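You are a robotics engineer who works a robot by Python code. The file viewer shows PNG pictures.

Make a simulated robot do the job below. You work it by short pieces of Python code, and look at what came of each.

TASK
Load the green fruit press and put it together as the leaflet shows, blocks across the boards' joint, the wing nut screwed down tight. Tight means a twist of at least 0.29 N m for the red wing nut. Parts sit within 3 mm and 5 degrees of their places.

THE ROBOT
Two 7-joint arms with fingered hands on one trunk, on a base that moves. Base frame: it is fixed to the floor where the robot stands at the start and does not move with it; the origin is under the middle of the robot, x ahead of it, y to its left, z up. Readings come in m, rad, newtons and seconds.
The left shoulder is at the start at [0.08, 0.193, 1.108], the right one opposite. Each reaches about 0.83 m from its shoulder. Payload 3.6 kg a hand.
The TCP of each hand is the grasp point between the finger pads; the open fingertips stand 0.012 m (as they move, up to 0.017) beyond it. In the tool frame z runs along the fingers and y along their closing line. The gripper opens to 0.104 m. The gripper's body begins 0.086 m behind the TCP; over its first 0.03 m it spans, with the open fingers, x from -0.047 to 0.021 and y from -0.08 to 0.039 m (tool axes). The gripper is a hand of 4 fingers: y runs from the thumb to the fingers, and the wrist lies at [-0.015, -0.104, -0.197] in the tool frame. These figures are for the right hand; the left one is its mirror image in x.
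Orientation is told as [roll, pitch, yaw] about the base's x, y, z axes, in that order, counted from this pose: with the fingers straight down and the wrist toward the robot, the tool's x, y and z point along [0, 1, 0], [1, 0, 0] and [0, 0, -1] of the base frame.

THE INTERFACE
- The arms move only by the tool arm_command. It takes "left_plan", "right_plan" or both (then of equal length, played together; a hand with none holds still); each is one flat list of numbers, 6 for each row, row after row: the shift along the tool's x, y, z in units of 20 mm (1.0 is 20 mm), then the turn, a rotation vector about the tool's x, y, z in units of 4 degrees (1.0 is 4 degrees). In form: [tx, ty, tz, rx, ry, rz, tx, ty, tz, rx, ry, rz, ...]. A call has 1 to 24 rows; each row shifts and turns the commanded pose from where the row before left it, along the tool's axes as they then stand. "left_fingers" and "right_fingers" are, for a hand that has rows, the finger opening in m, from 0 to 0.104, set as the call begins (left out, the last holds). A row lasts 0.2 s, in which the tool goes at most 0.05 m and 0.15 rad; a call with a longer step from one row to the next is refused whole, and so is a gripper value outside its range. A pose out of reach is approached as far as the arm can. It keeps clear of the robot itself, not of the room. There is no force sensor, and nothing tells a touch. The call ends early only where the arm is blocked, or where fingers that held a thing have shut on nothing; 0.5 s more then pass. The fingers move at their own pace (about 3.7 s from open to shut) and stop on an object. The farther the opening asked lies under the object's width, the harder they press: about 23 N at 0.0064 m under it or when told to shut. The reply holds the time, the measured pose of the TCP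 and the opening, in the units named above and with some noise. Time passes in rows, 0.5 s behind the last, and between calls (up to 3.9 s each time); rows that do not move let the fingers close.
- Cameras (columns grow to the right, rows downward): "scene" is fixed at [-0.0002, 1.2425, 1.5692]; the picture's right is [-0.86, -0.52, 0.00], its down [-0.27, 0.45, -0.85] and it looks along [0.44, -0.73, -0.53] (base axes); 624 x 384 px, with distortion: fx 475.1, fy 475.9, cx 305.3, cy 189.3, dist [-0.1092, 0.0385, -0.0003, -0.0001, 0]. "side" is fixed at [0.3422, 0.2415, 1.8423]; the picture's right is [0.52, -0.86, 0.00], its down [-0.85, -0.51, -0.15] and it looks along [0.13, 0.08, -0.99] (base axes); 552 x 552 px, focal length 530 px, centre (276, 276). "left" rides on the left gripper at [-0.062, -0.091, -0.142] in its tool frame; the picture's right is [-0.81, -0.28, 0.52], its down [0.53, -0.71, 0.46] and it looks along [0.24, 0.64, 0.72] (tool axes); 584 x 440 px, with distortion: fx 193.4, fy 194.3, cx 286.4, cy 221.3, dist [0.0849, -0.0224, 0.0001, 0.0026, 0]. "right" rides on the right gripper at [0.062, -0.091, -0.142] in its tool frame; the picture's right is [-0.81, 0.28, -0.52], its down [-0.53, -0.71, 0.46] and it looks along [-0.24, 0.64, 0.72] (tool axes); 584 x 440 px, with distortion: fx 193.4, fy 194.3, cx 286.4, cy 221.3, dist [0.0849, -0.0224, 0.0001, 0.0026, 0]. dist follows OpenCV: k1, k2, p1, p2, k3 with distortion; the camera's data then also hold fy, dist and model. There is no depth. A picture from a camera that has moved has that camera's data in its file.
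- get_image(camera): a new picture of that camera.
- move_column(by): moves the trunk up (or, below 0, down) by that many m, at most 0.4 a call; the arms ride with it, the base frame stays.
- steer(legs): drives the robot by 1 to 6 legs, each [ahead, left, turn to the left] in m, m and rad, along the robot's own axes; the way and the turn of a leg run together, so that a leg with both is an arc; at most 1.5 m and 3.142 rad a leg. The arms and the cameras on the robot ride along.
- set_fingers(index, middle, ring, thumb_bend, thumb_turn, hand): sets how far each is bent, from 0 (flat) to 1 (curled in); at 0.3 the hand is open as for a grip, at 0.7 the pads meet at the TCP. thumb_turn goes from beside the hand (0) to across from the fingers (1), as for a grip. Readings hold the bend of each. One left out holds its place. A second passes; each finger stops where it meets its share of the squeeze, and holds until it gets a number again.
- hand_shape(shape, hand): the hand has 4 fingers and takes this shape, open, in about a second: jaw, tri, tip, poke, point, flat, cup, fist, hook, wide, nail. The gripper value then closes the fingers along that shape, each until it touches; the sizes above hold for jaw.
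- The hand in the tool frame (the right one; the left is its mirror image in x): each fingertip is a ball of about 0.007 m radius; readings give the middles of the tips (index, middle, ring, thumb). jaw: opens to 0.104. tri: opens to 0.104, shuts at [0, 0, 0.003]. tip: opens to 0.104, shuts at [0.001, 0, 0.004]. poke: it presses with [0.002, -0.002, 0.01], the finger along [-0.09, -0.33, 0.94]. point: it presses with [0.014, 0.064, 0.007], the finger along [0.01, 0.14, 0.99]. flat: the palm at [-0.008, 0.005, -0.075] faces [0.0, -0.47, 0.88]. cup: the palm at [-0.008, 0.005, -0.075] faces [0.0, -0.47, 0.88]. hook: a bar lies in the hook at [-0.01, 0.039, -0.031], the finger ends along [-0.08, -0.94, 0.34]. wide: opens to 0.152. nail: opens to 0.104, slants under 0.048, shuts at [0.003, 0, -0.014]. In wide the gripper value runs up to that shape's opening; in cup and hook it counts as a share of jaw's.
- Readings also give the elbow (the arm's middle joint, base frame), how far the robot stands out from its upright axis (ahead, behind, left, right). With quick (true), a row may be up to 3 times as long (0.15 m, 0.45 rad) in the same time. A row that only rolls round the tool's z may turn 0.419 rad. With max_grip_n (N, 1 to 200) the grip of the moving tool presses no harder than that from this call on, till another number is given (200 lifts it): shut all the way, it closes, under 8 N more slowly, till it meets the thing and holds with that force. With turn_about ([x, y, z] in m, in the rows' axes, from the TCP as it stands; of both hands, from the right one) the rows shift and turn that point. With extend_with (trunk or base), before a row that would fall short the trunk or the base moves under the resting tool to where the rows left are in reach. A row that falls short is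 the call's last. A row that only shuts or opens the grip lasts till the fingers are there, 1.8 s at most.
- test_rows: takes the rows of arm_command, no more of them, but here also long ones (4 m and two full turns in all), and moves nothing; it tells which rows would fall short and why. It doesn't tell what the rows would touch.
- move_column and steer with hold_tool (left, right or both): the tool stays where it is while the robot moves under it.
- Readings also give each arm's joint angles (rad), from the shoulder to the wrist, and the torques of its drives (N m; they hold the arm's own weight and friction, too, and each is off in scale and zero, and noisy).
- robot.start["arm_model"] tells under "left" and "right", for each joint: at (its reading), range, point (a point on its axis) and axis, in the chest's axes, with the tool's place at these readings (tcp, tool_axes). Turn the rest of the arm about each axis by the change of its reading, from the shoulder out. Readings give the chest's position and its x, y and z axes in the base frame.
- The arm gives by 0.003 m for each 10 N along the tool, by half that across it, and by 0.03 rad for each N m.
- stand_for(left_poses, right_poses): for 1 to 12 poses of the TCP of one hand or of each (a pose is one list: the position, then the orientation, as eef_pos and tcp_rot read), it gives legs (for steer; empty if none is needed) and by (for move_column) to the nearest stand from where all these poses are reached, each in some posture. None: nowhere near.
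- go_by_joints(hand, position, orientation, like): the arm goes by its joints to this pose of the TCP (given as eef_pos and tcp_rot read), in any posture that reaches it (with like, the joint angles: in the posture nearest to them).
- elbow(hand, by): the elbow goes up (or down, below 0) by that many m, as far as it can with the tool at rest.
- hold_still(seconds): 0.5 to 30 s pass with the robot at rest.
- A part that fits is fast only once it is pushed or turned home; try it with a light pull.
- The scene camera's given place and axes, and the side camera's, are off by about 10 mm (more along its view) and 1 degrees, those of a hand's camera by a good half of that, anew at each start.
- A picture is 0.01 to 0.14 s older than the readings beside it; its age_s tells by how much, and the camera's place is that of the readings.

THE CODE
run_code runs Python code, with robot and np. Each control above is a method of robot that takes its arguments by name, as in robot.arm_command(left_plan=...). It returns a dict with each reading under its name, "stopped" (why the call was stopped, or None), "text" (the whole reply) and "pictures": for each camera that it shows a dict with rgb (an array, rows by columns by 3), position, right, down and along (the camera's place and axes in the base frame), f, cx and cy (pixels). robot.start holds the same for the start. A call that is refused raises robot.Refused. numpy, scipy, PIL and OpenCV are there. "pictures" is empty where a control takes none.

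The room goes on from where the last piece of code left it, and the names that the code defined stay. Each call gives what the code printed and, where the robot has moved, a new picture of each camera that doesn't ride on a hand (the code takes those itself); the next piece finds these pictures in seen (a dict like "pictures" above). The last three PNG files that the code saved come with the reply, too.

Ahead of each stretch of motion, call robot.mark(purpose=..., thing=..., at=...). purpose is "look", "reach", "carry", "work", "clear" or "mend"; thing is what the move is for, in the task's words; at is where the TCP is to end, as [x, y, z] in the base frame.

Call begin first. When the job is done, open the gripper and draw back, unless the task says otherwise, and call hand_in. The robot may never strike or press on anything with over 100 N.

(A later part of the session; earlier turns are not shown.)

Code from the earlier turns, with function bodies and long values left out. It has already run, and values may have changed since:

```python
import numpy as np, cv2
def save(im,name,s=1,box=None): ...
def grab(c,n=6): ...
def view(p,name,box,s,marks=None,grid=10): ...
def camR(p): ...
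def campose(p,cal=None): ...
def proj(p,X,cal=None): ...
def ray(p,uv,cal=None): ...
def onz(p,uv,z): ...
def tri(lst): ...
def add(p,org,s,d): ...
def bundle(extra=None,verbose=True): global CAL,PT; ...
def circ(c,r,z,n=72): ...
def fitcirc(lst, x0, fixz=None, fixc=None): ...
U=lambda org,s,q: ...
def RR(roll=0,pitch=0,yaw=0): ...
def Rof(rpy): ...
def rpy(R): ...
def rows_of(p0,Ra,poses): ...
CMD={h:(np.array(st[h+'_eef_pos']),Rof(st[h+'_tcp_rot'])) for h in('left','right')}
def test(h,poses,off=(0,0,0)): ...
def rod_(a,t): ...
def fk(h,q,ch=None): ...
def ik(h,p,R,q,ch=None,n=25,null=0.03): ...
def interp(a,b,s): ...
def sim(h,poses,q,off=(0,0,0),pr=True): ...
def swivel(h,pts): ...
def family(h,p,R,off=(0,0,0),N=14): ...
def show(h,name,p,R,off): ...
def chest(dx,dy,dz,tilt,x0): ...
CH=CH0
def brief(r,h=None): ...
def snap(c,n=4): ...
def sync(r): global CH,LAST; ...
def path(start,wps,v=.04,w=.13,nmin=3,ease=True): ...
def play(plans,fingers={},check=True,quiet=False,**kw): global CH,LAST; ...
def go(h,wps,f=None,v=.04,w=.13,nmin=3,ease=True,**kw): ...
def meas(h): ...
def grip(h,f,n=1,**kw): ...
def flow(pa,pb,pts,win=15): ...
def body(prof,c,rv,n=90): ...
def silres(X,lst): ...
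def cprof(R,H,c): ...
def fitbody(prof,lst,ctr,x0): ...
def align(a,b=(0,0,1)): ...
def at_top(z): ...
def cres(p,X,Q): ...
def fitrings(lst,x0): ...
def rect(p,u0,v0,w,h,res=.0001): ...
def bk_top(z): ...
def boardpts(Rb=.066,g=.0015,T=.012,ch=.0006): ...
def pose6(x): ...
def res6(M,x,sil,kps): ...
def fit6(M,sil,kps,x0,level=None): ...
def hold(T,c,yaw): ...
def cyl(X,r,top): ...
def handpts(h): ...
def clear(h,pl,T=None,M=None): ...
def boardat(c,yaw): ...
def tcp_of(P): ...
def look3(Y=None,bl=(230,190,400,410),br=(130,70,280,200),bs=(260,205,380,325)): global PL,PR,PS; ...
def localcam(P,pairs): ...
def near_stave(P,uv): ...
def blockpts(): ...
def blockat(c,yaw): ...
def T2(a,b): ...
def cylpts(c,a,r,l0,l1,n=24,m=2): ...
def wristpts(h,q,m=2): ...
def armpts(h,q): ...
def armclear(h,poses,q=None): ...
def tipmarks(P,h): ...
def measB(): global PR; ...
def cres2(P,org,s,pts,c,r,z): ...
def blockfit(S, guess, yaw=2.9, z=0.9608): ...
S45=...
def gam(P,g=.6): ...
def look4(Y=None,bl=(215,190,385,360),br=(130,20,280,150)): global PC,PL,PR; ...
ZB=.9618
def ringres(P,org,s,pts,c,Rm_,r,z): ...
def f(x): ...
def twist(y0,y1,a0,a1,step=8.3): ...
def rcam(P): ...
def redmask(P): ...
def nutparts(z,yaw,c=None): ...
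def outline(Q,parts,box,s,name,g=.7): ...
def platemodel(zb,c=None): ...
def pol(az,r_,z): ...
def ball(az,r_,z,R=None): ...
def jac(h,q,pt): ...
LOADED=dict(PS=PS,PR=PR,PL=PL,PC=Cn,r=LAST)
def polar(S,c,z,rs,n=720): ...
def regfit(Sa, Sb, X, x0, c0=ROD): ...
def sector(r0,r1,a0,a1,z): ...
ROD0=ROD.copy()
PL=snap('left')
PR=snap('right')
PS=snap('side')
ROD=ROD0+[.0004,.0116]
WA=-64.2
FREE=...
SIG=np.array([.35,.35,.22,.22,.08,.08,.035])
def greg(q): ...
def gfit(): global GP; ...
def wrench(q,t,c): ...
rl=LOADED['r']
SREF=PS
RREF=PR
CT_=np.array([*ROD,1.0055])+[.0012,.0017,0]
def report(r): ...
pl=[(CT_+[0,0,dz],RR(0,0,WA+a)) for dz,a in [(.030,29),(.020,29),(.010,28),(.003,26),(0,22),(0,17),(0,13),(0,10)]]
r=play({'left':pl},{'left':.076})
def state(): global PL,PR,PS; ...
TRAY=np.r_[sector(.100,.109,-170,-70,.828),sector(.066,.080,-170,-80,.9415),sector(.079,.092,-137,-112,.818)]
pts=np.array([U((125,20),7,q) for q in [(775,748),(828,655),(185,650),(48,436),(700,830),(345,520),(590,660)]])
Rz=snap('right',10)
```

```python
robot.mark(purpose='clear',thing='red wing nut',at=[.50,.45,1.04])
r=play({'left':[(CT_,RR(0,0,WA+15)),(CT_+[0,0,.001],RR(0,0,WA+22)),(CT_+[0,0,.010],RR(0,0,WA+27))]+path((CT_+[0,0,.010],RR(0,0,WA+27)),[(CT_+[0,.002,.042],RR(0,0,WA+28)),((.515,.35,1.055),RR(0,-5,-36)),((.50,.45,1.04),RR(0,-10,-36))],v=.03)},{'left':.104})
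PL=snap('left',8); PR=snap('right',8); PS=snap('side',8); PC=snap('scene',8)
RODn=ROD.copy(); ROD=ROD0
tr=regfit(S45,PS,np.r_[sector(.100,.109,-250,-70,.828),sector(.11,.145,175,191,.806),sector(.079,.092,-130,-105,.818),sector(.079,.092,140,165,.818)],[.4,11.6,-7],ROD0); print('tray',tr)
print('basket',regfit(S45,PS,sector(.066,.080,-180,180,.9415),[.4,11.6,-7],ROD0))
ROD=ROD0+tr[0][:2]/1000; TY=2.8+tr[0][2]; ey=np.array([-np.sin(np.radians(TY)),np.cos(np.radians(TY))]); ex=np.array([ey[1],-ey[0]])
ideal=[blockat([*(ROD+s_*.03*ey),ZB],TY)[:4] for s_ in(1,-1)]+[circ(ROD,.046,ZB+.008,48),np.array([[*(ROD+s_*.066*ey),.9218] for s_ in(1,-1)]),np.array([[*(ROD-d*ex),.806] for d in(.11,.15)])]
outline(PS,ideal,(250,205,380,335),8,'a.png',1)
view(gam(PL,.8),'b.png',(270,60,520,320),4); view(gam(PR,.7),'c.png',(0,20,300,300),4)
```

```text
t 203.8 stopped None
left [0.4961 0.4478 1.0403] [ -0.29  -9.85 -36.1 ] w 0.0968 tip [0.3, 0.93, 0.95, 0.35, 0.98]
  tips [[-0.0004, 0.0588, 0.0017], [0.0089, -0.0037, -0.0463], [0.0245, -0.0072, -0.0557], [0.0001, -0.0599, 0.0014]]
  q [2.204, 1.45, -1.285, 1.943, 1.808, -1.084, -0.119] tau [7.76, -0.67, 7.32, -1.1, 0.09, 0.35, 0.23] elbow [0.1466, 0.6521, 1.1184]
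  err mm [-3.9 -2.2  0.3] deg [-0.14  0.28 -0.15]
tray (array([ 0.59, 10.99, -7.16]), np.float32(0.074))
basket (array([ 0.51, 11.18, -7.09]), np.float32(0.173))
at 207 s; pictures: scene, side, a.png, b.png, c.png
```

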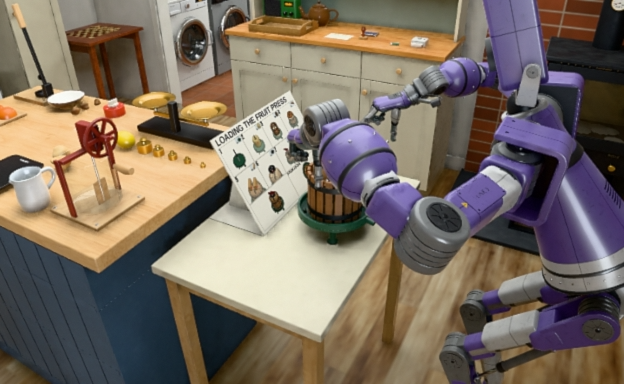

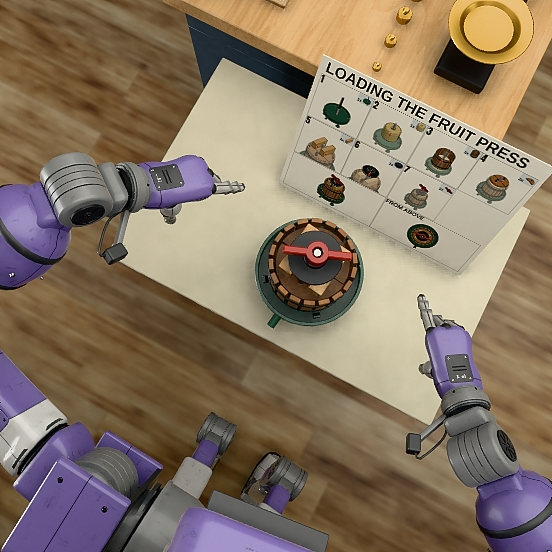

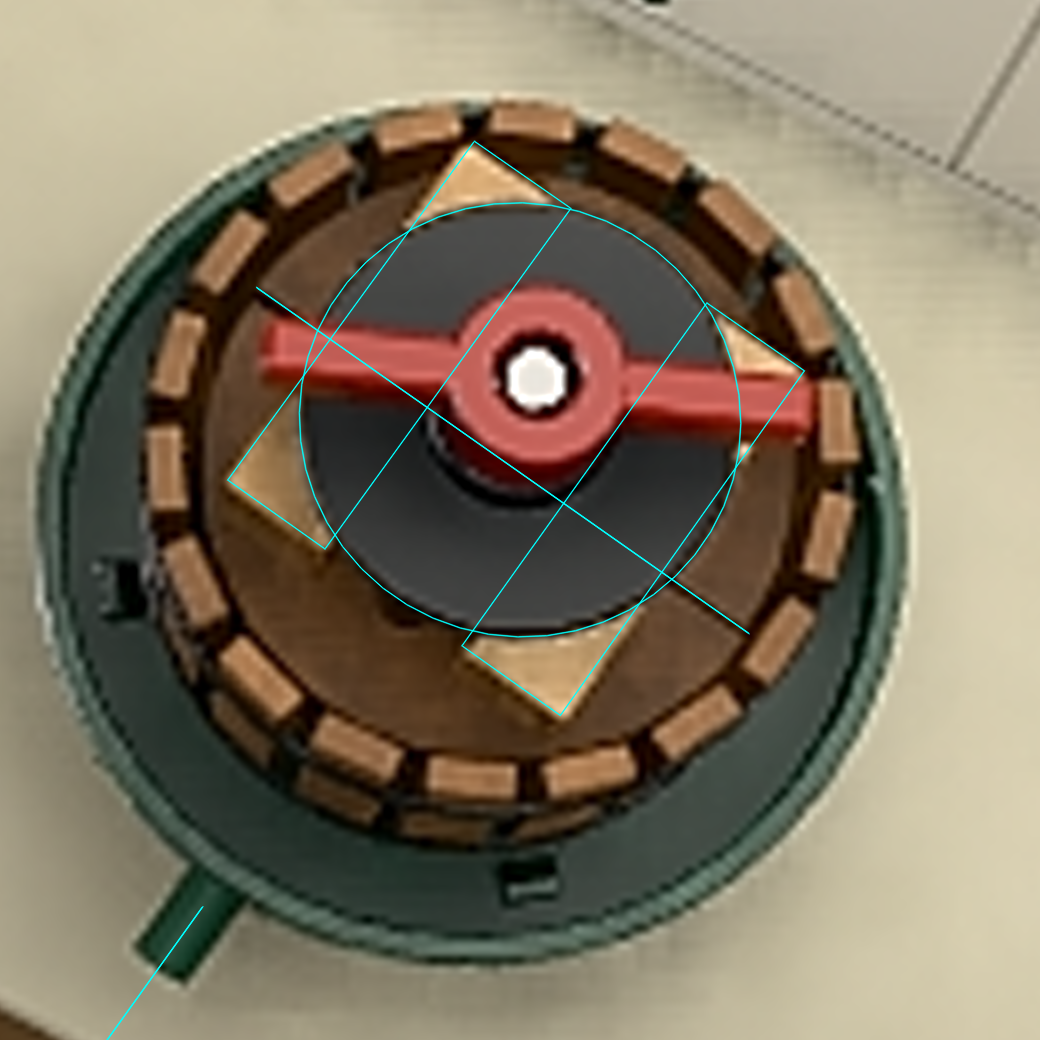

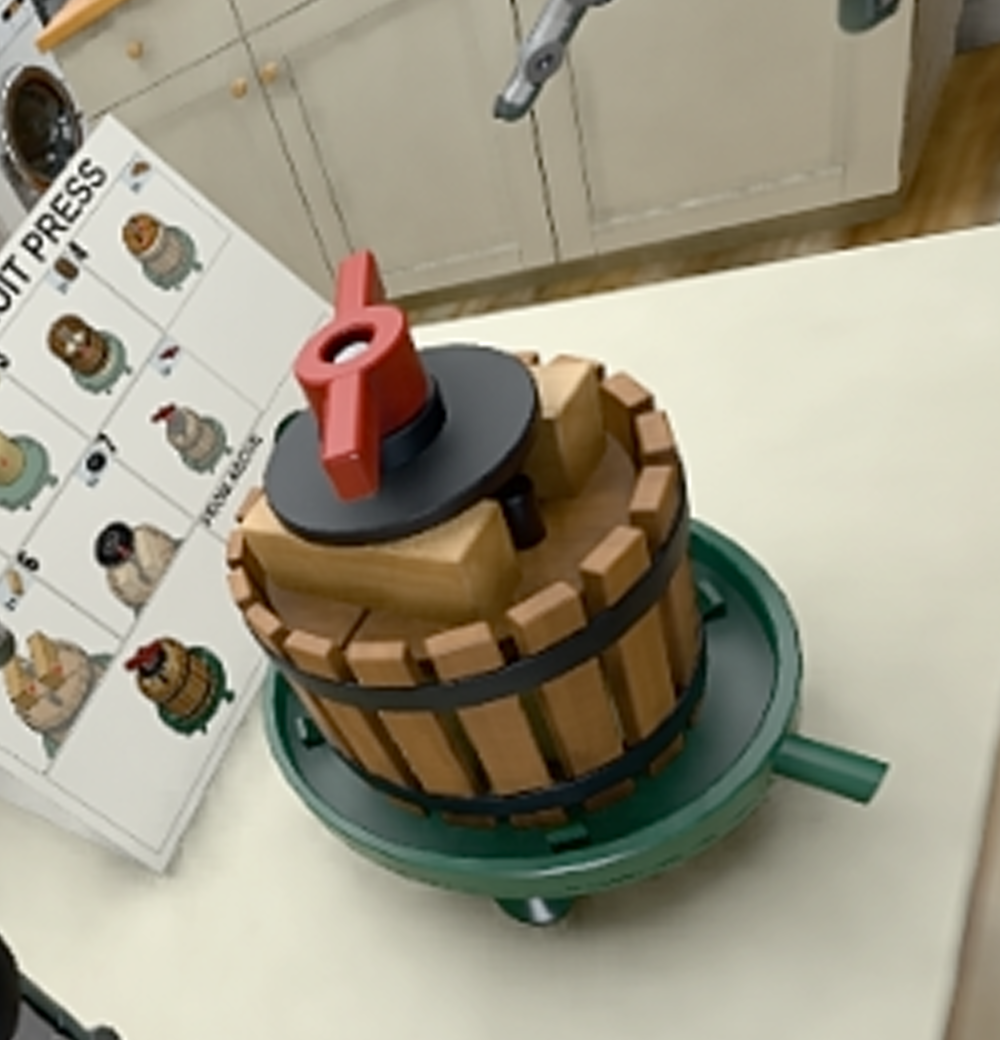

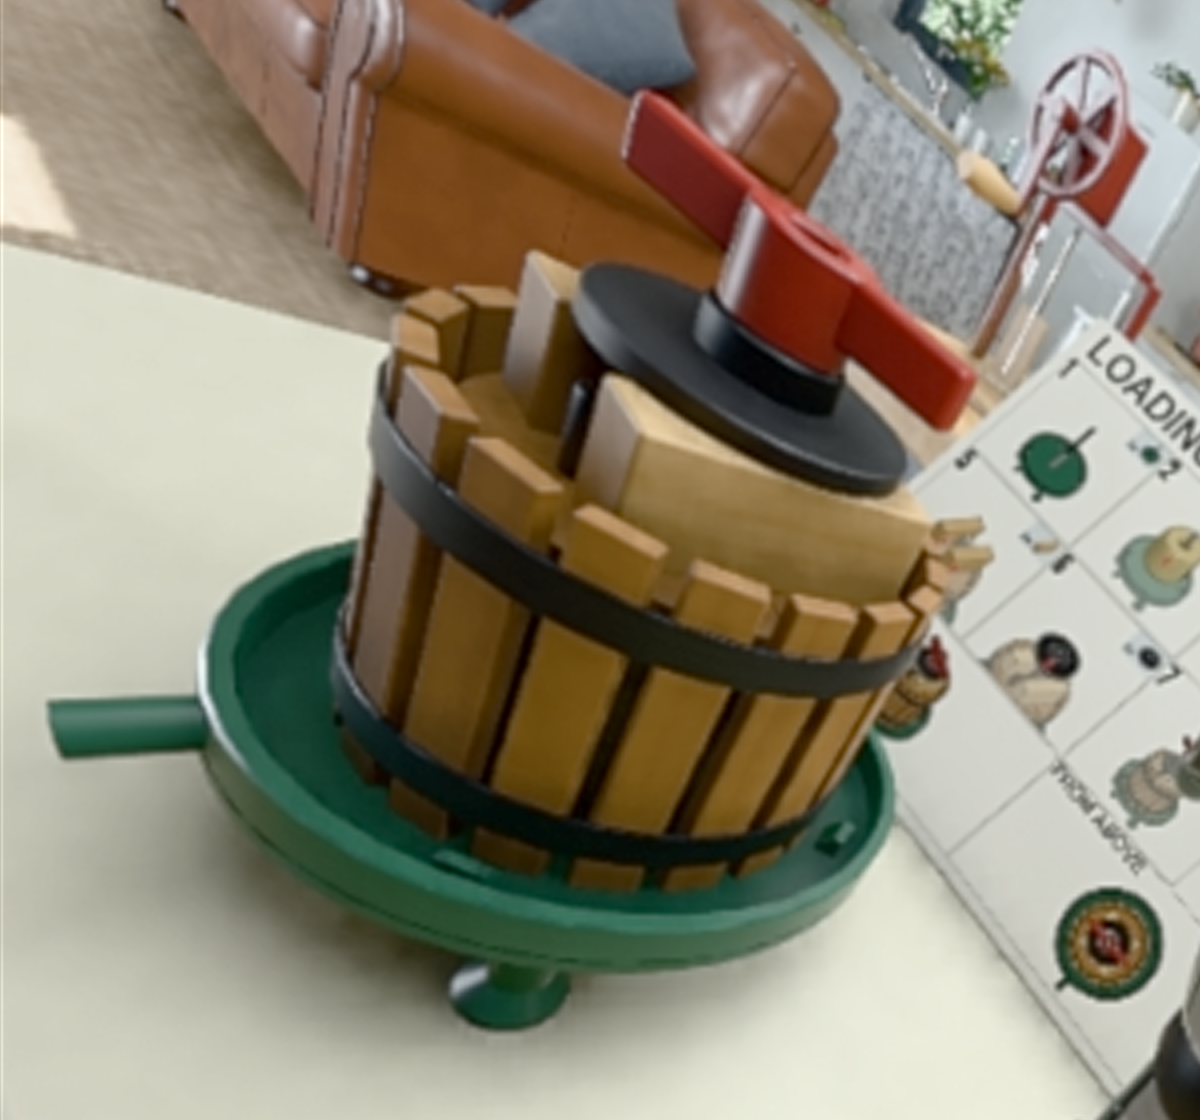

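Request:
hand_in()

```text
Handed in.
```

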